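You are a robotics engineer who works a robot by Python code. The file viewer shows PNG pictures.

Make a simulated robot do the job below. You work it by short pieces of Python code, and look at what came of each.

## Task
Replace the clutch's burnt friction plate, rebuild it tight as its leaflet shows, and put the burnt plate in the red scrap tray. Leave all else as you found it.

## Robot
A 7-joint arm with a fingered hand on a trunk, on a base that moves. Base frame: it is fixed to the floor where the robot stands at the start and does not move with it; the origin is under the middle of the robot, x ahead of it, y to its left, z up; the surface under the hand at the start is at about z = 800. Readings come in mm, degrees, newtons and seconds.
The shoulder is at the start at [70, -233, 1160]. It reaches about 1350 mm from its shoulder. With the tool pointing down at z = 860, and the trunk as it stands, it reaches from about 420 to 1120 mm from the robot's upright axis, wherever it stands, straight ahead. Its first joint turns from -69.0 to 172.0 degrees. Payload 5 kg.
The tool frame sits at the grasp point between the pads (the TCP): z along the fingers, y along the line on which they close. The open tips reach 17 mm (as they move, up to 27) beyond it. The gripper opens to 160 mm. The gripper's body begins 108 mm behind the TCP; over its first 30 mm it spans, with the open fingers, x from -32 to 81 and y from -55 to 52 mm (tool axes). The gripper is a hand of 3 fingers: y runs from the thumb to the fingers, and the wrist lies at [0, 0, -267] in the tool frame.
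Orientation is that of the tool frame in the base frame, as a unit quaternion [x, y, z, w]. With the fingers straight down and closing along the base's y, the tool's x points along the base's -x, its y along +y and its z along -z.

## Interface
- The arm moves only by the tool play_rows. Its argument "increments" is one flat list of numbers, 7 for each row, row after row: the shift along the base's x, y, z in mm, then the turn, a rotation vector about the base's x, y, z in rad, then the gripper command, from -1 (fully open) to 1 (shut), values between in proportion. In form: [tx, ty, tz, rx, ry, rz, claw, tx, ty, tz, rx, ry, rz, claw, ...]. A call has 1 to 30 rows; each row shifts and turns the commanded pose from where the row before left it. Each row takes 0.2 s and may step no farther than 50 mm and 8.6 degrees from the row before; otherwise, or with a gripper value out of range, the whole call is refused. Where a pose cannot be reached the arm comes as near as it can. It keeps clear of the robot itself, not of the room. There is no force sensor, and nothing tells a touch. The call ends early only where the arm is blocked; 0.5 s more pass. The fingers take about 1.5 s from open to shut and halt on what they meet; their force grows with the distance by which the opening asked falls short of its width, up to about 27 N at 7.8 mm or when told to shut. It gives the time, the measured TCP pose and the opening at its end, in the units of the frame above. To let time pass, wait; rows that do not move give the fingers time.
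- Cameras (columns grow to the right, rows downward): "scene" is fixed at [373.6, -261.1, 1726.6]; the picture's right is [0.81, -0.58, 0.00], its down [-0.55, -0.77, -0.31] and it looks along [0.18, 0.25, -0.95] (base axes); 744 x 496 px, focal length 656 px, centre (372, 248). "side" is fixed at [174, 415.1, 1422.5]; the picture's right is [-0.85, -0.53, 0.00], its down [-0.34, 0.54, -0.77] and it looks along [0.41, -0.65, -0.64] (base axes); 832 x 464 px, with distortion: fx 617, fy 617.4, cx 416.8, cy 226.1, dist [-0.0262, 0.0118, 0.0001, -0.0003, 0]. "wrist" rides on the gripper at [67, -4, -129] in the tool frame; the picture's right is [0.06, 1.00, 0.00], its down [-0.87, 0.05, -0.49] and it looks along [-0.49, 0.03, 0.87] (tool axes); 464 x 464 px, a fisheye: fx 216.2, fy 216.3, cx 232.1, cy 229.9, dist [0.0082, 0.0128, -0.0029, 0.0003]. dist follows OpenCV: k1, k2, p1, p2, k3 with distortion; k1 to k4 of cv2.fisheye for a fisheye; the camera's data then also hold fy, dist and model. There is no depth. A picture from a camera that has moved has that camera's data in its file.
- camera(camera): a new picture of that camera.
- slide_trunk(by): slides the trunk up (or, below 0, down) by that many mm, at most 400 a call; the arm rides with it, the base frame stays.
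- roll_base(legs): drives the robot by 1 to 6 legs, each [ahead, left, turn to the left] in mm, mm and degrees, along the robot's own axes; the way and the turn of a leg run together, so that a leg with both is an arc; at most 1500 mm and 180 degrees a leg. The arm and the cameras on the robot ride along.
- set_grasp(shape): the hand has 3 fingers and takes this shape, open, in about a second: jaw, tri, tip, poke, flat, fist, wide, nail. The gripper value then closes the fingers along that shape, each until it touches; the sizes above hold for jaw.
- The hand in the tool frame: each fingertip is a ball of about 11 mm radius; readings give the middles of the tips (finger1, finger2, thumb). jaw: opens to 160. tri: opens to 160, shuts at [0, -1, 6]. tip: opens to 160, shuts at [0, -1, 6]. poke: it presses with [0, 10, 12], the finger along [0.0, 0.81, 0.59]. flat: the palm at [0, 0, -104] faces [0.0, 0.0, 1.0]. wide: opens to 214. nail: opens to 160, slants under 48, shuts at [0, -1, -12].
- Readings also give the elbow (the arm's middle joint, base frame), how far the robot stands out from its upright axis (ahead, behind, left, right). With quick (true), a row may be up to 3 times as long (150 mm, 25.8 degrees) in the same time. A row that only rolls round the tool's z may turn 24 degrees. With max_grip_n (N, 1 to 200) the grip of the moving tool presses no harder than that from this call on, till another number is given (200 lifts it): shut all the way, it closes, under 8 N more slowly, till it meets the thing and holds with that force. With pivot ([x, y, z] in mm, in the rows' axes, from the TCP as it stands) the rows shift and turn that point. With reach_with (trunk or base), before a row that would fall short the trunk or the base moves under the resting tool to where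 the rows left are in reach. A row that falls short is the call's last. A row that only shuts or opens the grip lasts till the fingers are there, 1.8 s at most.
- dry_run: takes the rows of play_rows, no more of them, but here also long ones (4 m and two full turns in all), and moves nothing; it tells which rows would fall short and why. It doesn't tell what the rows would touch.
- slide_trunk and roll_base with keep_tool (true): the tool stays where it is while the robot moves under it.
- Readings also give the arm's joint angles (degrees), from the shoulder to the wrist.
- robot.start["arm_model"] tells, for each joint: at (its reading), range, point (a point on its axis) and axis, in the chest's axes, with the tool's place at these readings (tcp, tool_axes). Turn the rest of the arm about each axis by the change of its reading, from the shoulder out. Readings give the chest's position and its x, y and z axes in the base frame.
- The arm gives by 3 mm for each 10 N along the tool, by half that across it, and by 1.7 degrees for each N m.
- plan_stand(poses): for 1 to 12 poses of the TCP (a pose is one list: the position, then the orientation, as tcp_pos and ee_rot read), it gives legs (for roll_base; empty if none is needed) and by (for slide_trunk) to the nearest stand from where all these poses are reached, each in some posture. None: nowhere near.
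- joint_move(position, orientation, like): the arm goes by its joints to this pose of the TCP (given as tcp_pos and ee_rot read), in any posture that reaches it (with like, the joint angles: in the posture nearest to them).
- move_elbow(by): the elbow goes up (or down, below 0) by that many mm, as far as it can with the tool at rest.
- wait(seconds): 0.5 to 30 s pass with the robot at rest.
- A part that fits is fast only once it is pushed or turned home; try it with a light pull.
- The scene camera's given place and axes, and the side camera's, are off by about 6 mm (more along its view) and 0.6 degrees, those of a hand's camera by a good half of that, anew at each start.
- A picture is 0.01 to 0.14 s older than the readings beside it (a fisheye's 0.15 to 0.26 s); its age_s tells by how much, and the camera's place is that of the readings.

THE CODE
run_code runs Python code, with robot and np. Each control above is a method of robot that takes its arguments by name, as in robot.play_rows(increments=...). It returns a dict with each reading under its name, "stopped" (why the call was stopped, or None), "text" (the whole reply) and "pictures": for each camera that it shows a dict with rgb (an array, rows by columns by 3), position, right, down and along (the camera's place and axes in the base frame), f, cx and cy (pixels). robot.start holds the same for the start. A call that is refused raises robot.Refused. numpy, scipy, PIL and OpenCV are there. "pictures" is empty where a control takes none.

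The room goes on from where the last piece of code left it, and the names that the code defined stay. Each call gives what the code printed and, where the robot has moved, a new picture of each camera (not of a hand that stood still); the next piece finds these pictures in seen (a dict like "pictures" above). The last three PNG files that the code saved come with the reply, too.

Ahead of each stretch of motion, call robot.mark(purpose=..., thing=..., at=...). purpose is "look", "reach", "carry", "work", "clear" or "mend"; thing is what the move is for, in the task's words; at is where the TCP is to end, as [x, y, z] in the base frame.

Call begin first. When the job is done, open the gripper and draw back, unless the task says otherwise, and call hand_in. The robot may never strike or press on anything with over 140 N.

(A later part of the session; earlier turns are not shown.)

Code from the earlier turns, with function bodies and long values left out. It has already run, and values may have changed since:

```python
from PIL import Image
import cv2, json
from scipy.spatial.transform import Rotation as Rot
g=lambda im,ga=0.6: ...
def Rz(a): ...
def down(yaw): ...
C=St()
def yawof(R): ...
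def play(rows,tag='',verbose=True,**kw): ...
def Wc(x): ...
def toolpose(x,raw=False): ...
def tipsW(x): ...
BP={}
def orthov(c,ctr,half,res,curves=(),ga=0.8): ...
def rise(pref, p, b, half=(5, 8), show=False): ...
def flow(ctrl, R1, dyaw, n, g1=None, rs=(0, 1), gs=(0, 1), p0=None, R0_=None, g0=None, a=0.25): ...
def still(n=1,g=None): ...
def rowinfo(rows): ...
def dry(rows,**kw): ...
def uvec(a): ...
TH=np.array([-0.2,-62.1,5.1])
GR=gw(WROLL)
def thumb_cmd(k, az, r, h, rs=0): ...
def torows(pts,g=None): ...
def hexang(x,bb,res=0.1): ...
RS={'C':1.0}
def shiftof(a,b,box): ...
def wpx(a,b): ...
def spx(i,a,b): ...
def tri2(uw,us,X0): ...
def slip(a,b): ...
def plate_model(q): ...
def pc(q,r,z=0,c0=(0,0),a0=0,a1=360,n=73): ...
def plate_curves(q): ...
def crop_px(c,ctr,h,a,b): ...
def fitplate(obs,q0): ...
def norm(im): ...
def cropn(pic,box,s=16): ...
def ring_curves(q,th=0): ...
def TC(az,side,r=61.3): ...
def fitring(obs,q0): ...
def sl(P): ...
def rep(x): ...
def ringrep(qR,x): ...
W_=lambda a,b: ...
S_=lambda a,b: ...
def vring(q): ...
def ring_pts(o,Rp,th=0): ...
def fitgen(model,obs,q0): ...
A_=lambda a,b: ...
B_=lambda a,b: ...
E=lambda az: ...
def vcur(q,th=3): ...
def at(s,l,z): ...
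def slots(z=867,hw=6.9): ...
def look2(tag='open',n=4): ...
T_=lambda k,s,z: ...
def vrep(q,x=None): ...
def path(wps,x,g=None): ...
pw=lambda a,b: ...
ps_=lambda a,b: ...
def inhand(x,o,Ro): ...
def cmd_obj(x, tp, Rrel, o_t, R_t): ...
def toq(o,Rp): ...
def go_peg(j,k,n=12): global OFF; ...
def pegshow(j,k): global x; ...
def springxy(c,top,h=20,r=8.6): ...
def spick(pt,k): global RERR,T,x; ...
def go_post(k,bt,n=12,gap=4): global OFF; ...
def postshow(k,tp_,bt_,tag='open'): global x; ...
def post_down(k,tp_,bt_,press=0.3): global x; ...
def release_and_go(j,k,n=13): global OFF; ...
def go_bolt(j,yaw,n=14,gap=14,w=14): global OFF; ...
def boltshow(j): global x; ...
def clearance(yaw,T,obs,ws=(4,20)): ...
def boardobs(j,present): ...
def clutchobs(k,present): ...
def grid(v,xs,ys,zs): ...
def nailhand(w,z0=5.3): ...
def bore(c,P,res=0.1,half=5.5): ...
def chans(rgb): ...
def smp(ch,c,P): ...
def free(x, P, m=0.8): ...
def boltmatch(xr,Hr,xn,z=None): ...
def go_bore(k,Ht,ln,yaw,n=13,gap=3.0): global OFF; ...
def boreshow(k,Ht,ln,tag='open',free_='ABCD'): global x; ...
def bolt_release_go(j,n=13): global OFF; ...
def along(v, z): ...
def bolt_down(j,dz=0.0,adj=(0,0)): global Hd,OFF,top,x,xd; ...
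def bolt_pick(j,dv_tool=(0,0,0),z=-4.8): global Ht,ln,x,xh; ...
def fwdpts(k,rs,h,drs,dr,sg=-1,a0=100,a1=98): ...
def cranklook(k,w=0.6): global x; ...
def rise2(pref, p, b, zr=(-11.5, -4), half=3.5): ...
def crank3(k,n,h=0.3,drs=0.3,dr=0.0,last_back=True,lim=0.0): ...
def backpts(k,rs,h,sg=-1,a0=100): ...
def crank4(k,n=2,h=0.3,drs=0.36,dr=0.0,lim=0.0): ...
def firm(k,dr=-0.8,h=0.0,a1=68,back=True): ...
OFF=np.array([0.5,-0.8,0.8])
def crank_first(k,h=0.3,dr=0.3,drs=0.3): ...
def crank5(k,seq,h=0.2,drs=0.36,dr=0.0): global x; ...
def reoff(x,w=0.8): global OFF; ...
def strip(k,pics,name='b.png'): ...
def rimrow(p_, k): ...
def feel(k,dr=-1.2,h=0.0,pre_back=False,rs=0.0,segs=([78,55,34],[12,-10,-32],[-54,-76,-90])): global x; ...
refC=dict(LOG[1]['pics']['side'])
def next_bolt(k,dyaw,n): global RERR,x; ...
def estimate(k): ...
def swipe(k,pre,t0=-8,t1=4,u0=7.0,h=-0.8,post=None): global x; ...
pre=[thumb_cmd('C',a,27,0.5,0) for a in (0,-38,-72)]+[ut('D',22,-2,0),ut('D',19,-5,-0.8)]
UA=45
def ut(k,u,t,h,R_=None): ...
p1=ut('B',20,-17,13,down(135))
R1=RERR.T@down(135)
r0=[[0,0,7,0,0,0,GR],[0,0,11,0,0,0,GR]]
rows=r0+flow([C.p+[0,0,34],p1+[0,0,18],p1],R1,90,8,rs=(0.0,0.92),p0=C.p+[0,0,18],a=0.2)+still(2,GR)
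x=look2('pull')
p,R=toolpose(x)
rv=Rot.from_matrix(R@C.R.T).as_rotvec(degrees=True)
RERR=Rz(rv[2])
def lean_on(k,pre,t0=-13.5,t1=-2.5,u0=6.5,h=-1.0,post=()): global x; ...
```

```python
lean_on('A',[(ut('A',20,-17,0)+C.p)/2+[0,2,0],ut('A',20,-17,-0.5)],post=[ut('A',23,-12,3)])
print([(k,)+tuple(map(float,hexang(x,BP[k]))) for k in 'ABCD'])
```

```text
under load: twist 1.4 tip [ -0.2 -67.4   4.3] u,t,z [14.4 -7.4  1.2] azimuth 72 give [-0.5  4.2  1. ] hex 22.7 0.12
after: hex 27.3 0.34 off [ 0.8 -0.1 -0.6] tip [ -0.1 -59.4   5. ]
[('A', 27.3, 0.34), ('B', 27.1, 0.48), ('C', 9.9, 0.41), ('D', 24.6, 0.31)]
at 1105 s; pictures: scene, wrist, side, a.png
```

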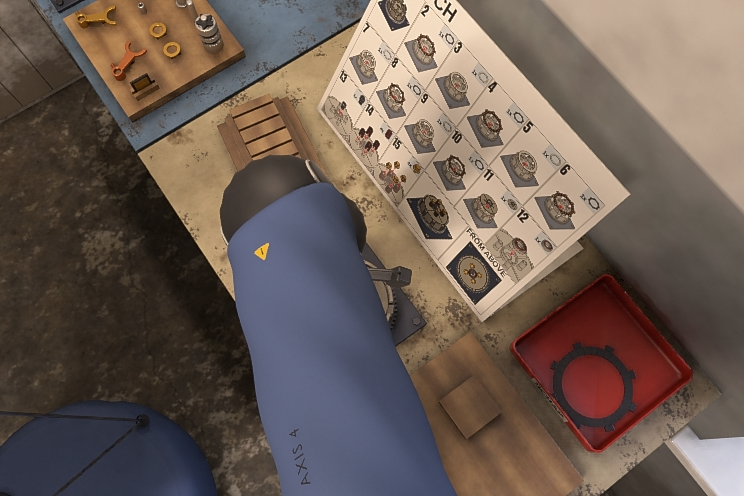

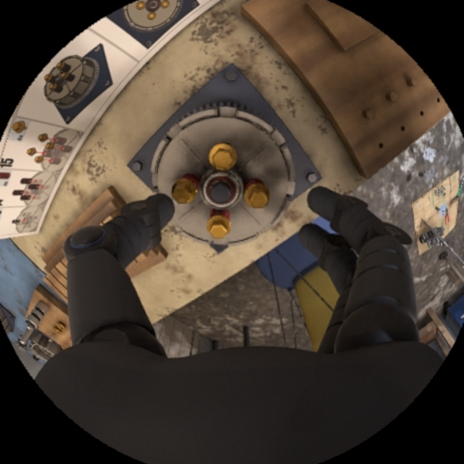

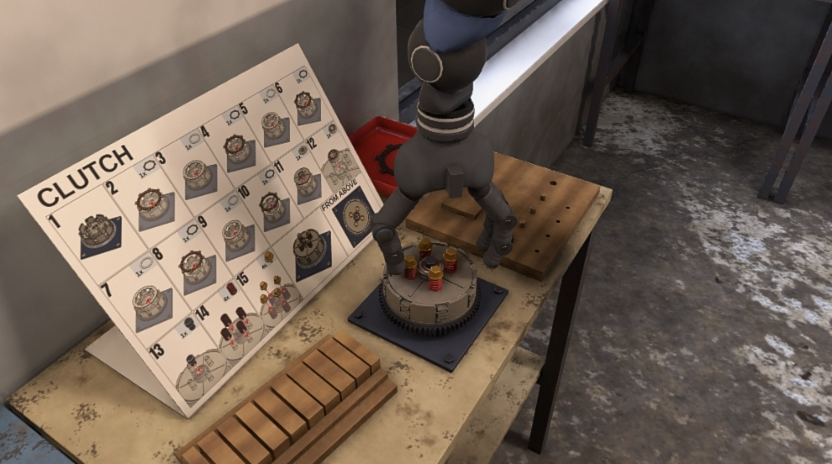

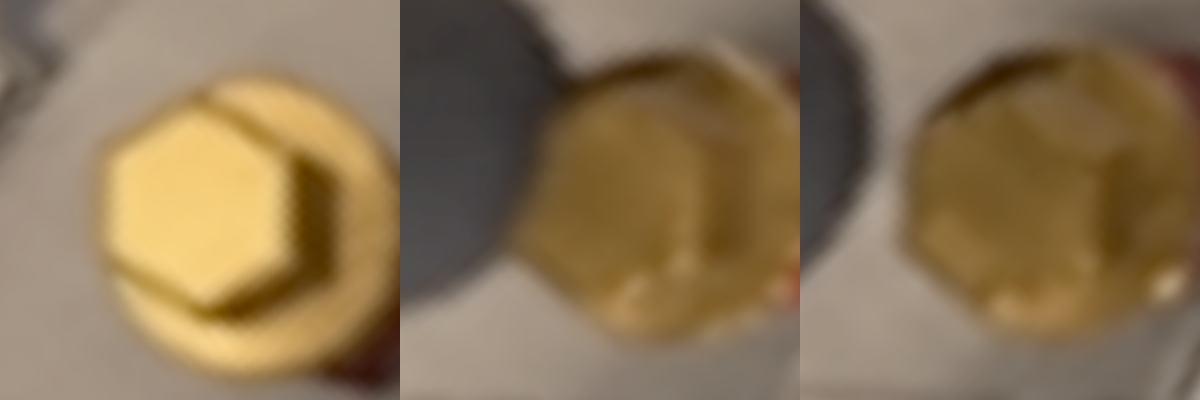

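```python
tgt=np.array([370.,-230,1070])-OFF
rows=[[0,0,8,0,0,0,GR]]+flow([C.p+[0,0,110],tgt],C.R,0,10,g1=-1,gs=(0.3,0.9),p0=C.p+[0,0,8],a=0.25)+still(2,-1)
rowinfo(rows); d_=dry(rows)
robot.mark(purpose='clear',thing='clutch',at=[370.,-230.,1070.])
if 'every row is in reach' in d_['text']:
    play(rows,'away')
    fs=np.mean([robot.camera(camera='side')['pictures']['side']['rgb'].astype(float) for i in range(8)],0).round().astype(np.uint8)
    fc=np.mean([robot.camera(camera='scene')['pictures']['scene']['rgb'].astype(float) for i in range(8)],0).round().astype(np.uint8)
    fin=dict(refC); fin['rgb']=fs
    for i in 'ABCD': print(i,*rise(refC,fin,BP[i]),'|',*rise2(refC,fin,BP[i]),'|',*rimrow(fin,i),*rimrow(refC,i))
    box=(345,225,515,375)
    up=lambda im,b,s:cv2.resize(im[b[1]:b[3],b[0]:b[2]],None,fx=s,fy=s,interpolation=cv2.INTER_CUBIC)
    Image.fromarray(np.hstack([g(up(refC['rgb'],box,4.5),0.7),g(up(fs,box,4.5),0.7)])).save('a.png')
    Image.fromarray(np.hstack([robot.start['pictures']['scene']['rgb'],fc])).save('b.png')
    Image.fromarray(np.vstack([robot.start['pictures']['side']['rgb'],fs])).save('c.png')
```

```text
13 rows, max step 33.7 mm, 0.0 deg
every row is in reach
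fingertips at the last pose, as now bent (base frame): [[336.0, -284.0, 1064.0], [315.0, -263.0, 1064.0], [410.0, -188.0, 1065.0]]
away t 1108.1 pos [ 368.4 -232.3 1068.9] err [ 1.44 -3.71 14.94] rerr [ 0.26  0.02 -1.23] yaw 135.2 w 160.0 
   tips [[15.2, 90.8, 6.3], [-15.2, 91.3, 7.3], [-0.3, -92.8, 4.6]] q [ 141.9   43.3 -120.7  125.7  -75.2   33.4  -58.4]
A -0.1 1.0 | -0.2 1.0 | -16.51 -14.81 -16.25 -14.72
B -0.0 1.0 | -0.05 1.0 | -16.87 -15.0 -16.87 -15.0
C -0.0 0.99 | -0.0 0.99 | -15.87 -14.32 -15.78 -14.32
D 0.2 0.96 | 0.1 0.99 | -16.13 -14.59 -16.04 -14.59
at 1108 s; pictures: scene, wrist, side, a.png, b.png, c.png
```

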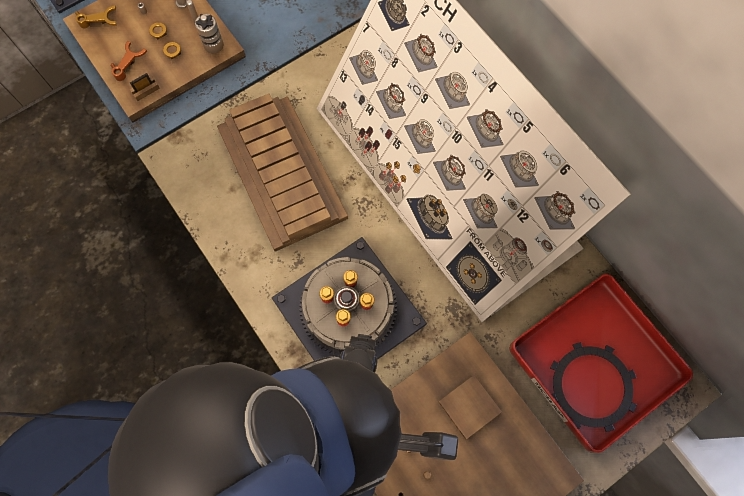

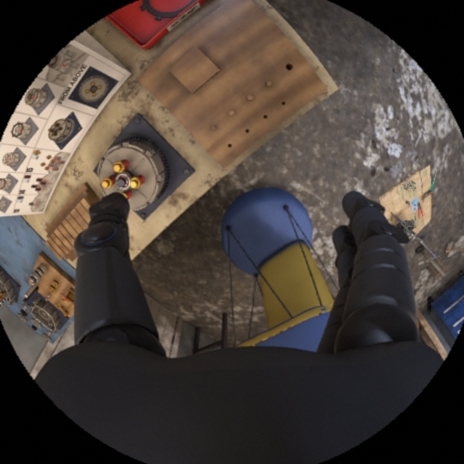

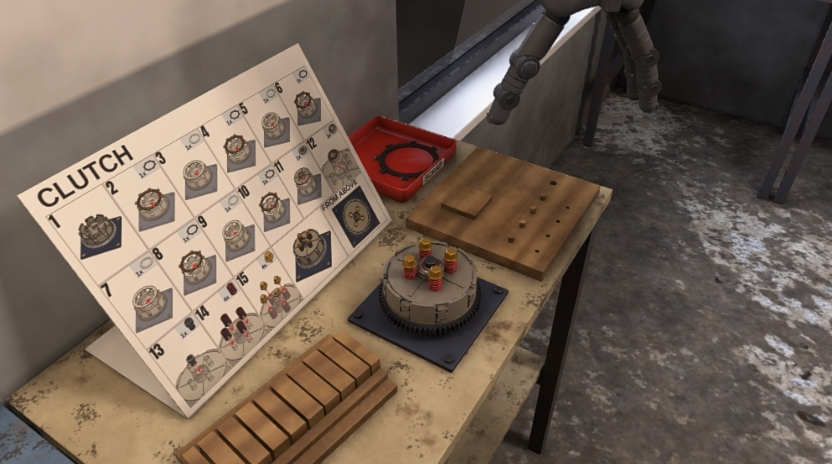

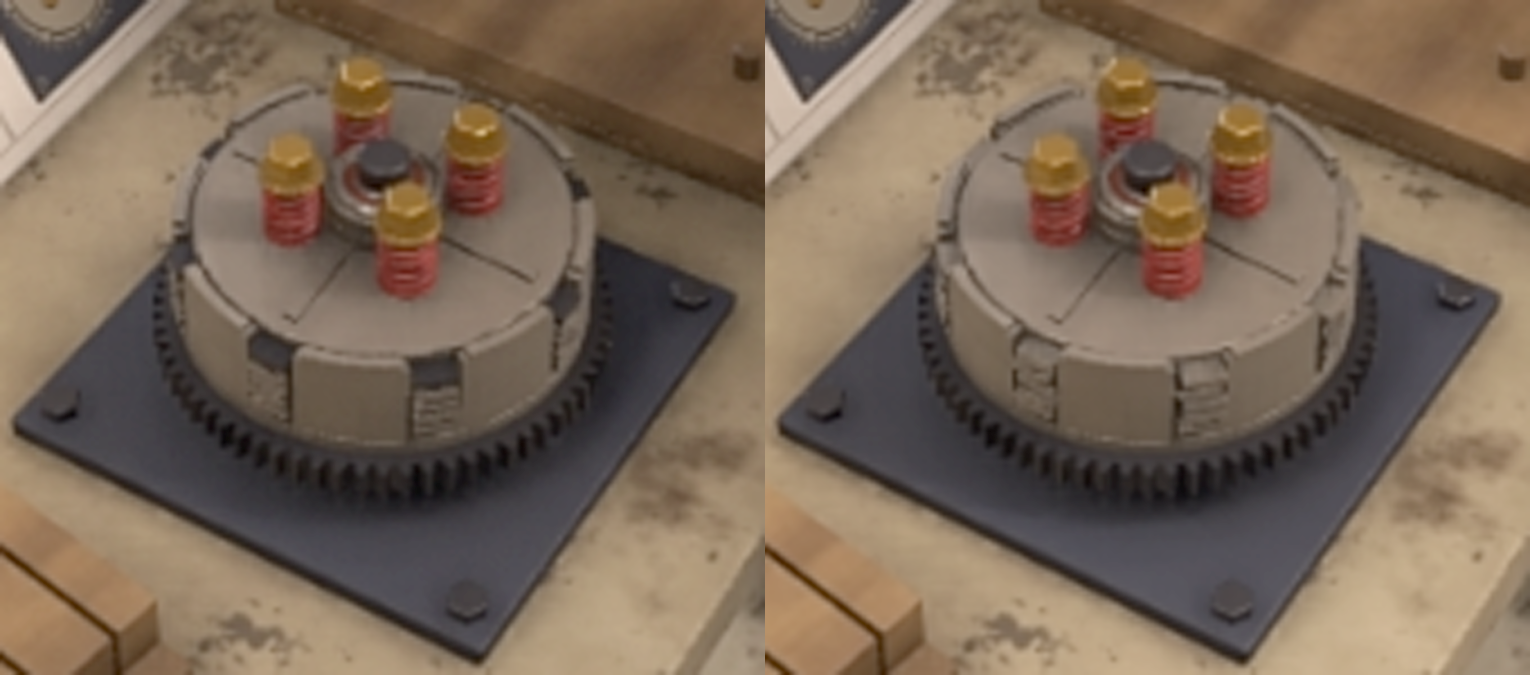

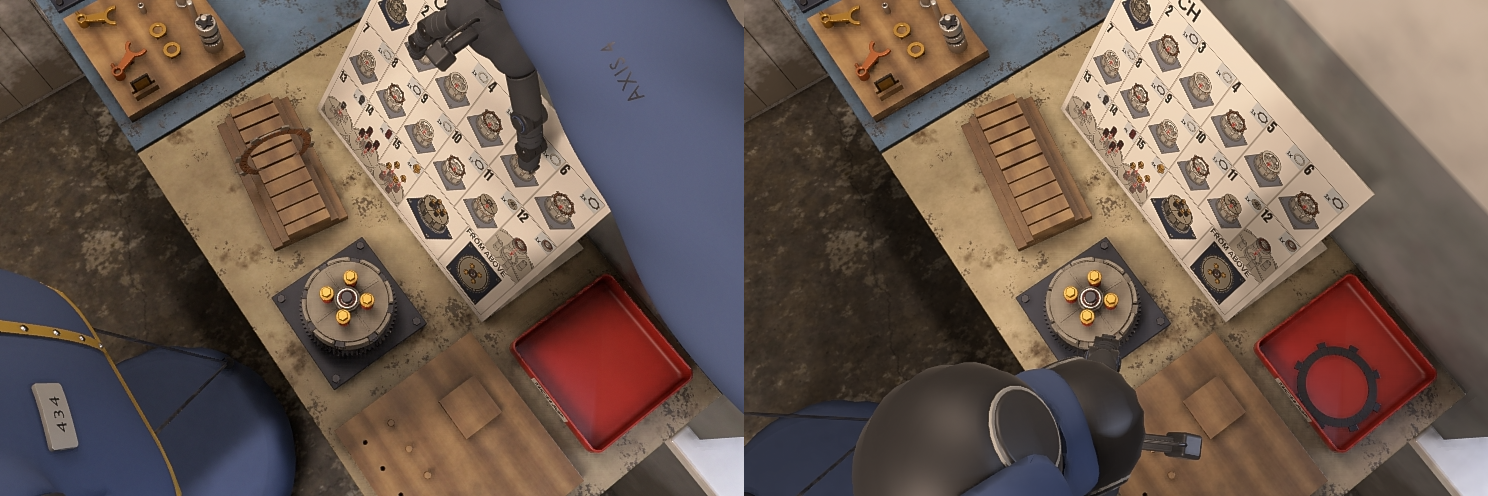

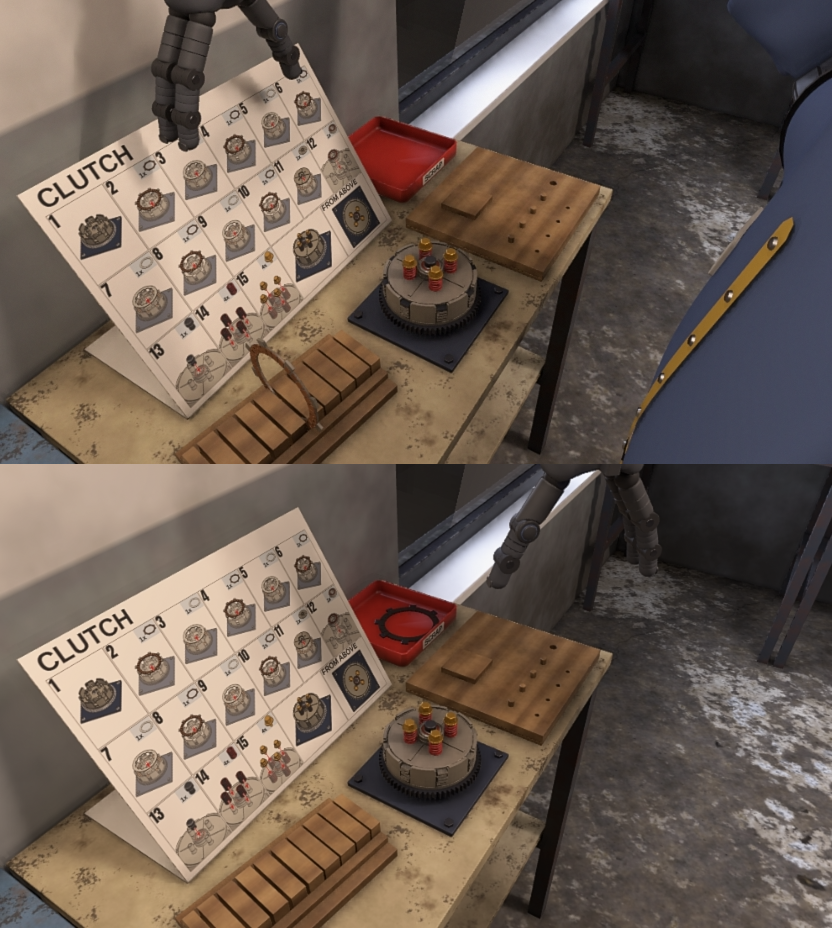

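Request:
hand_in()

```text
Handed in.
```

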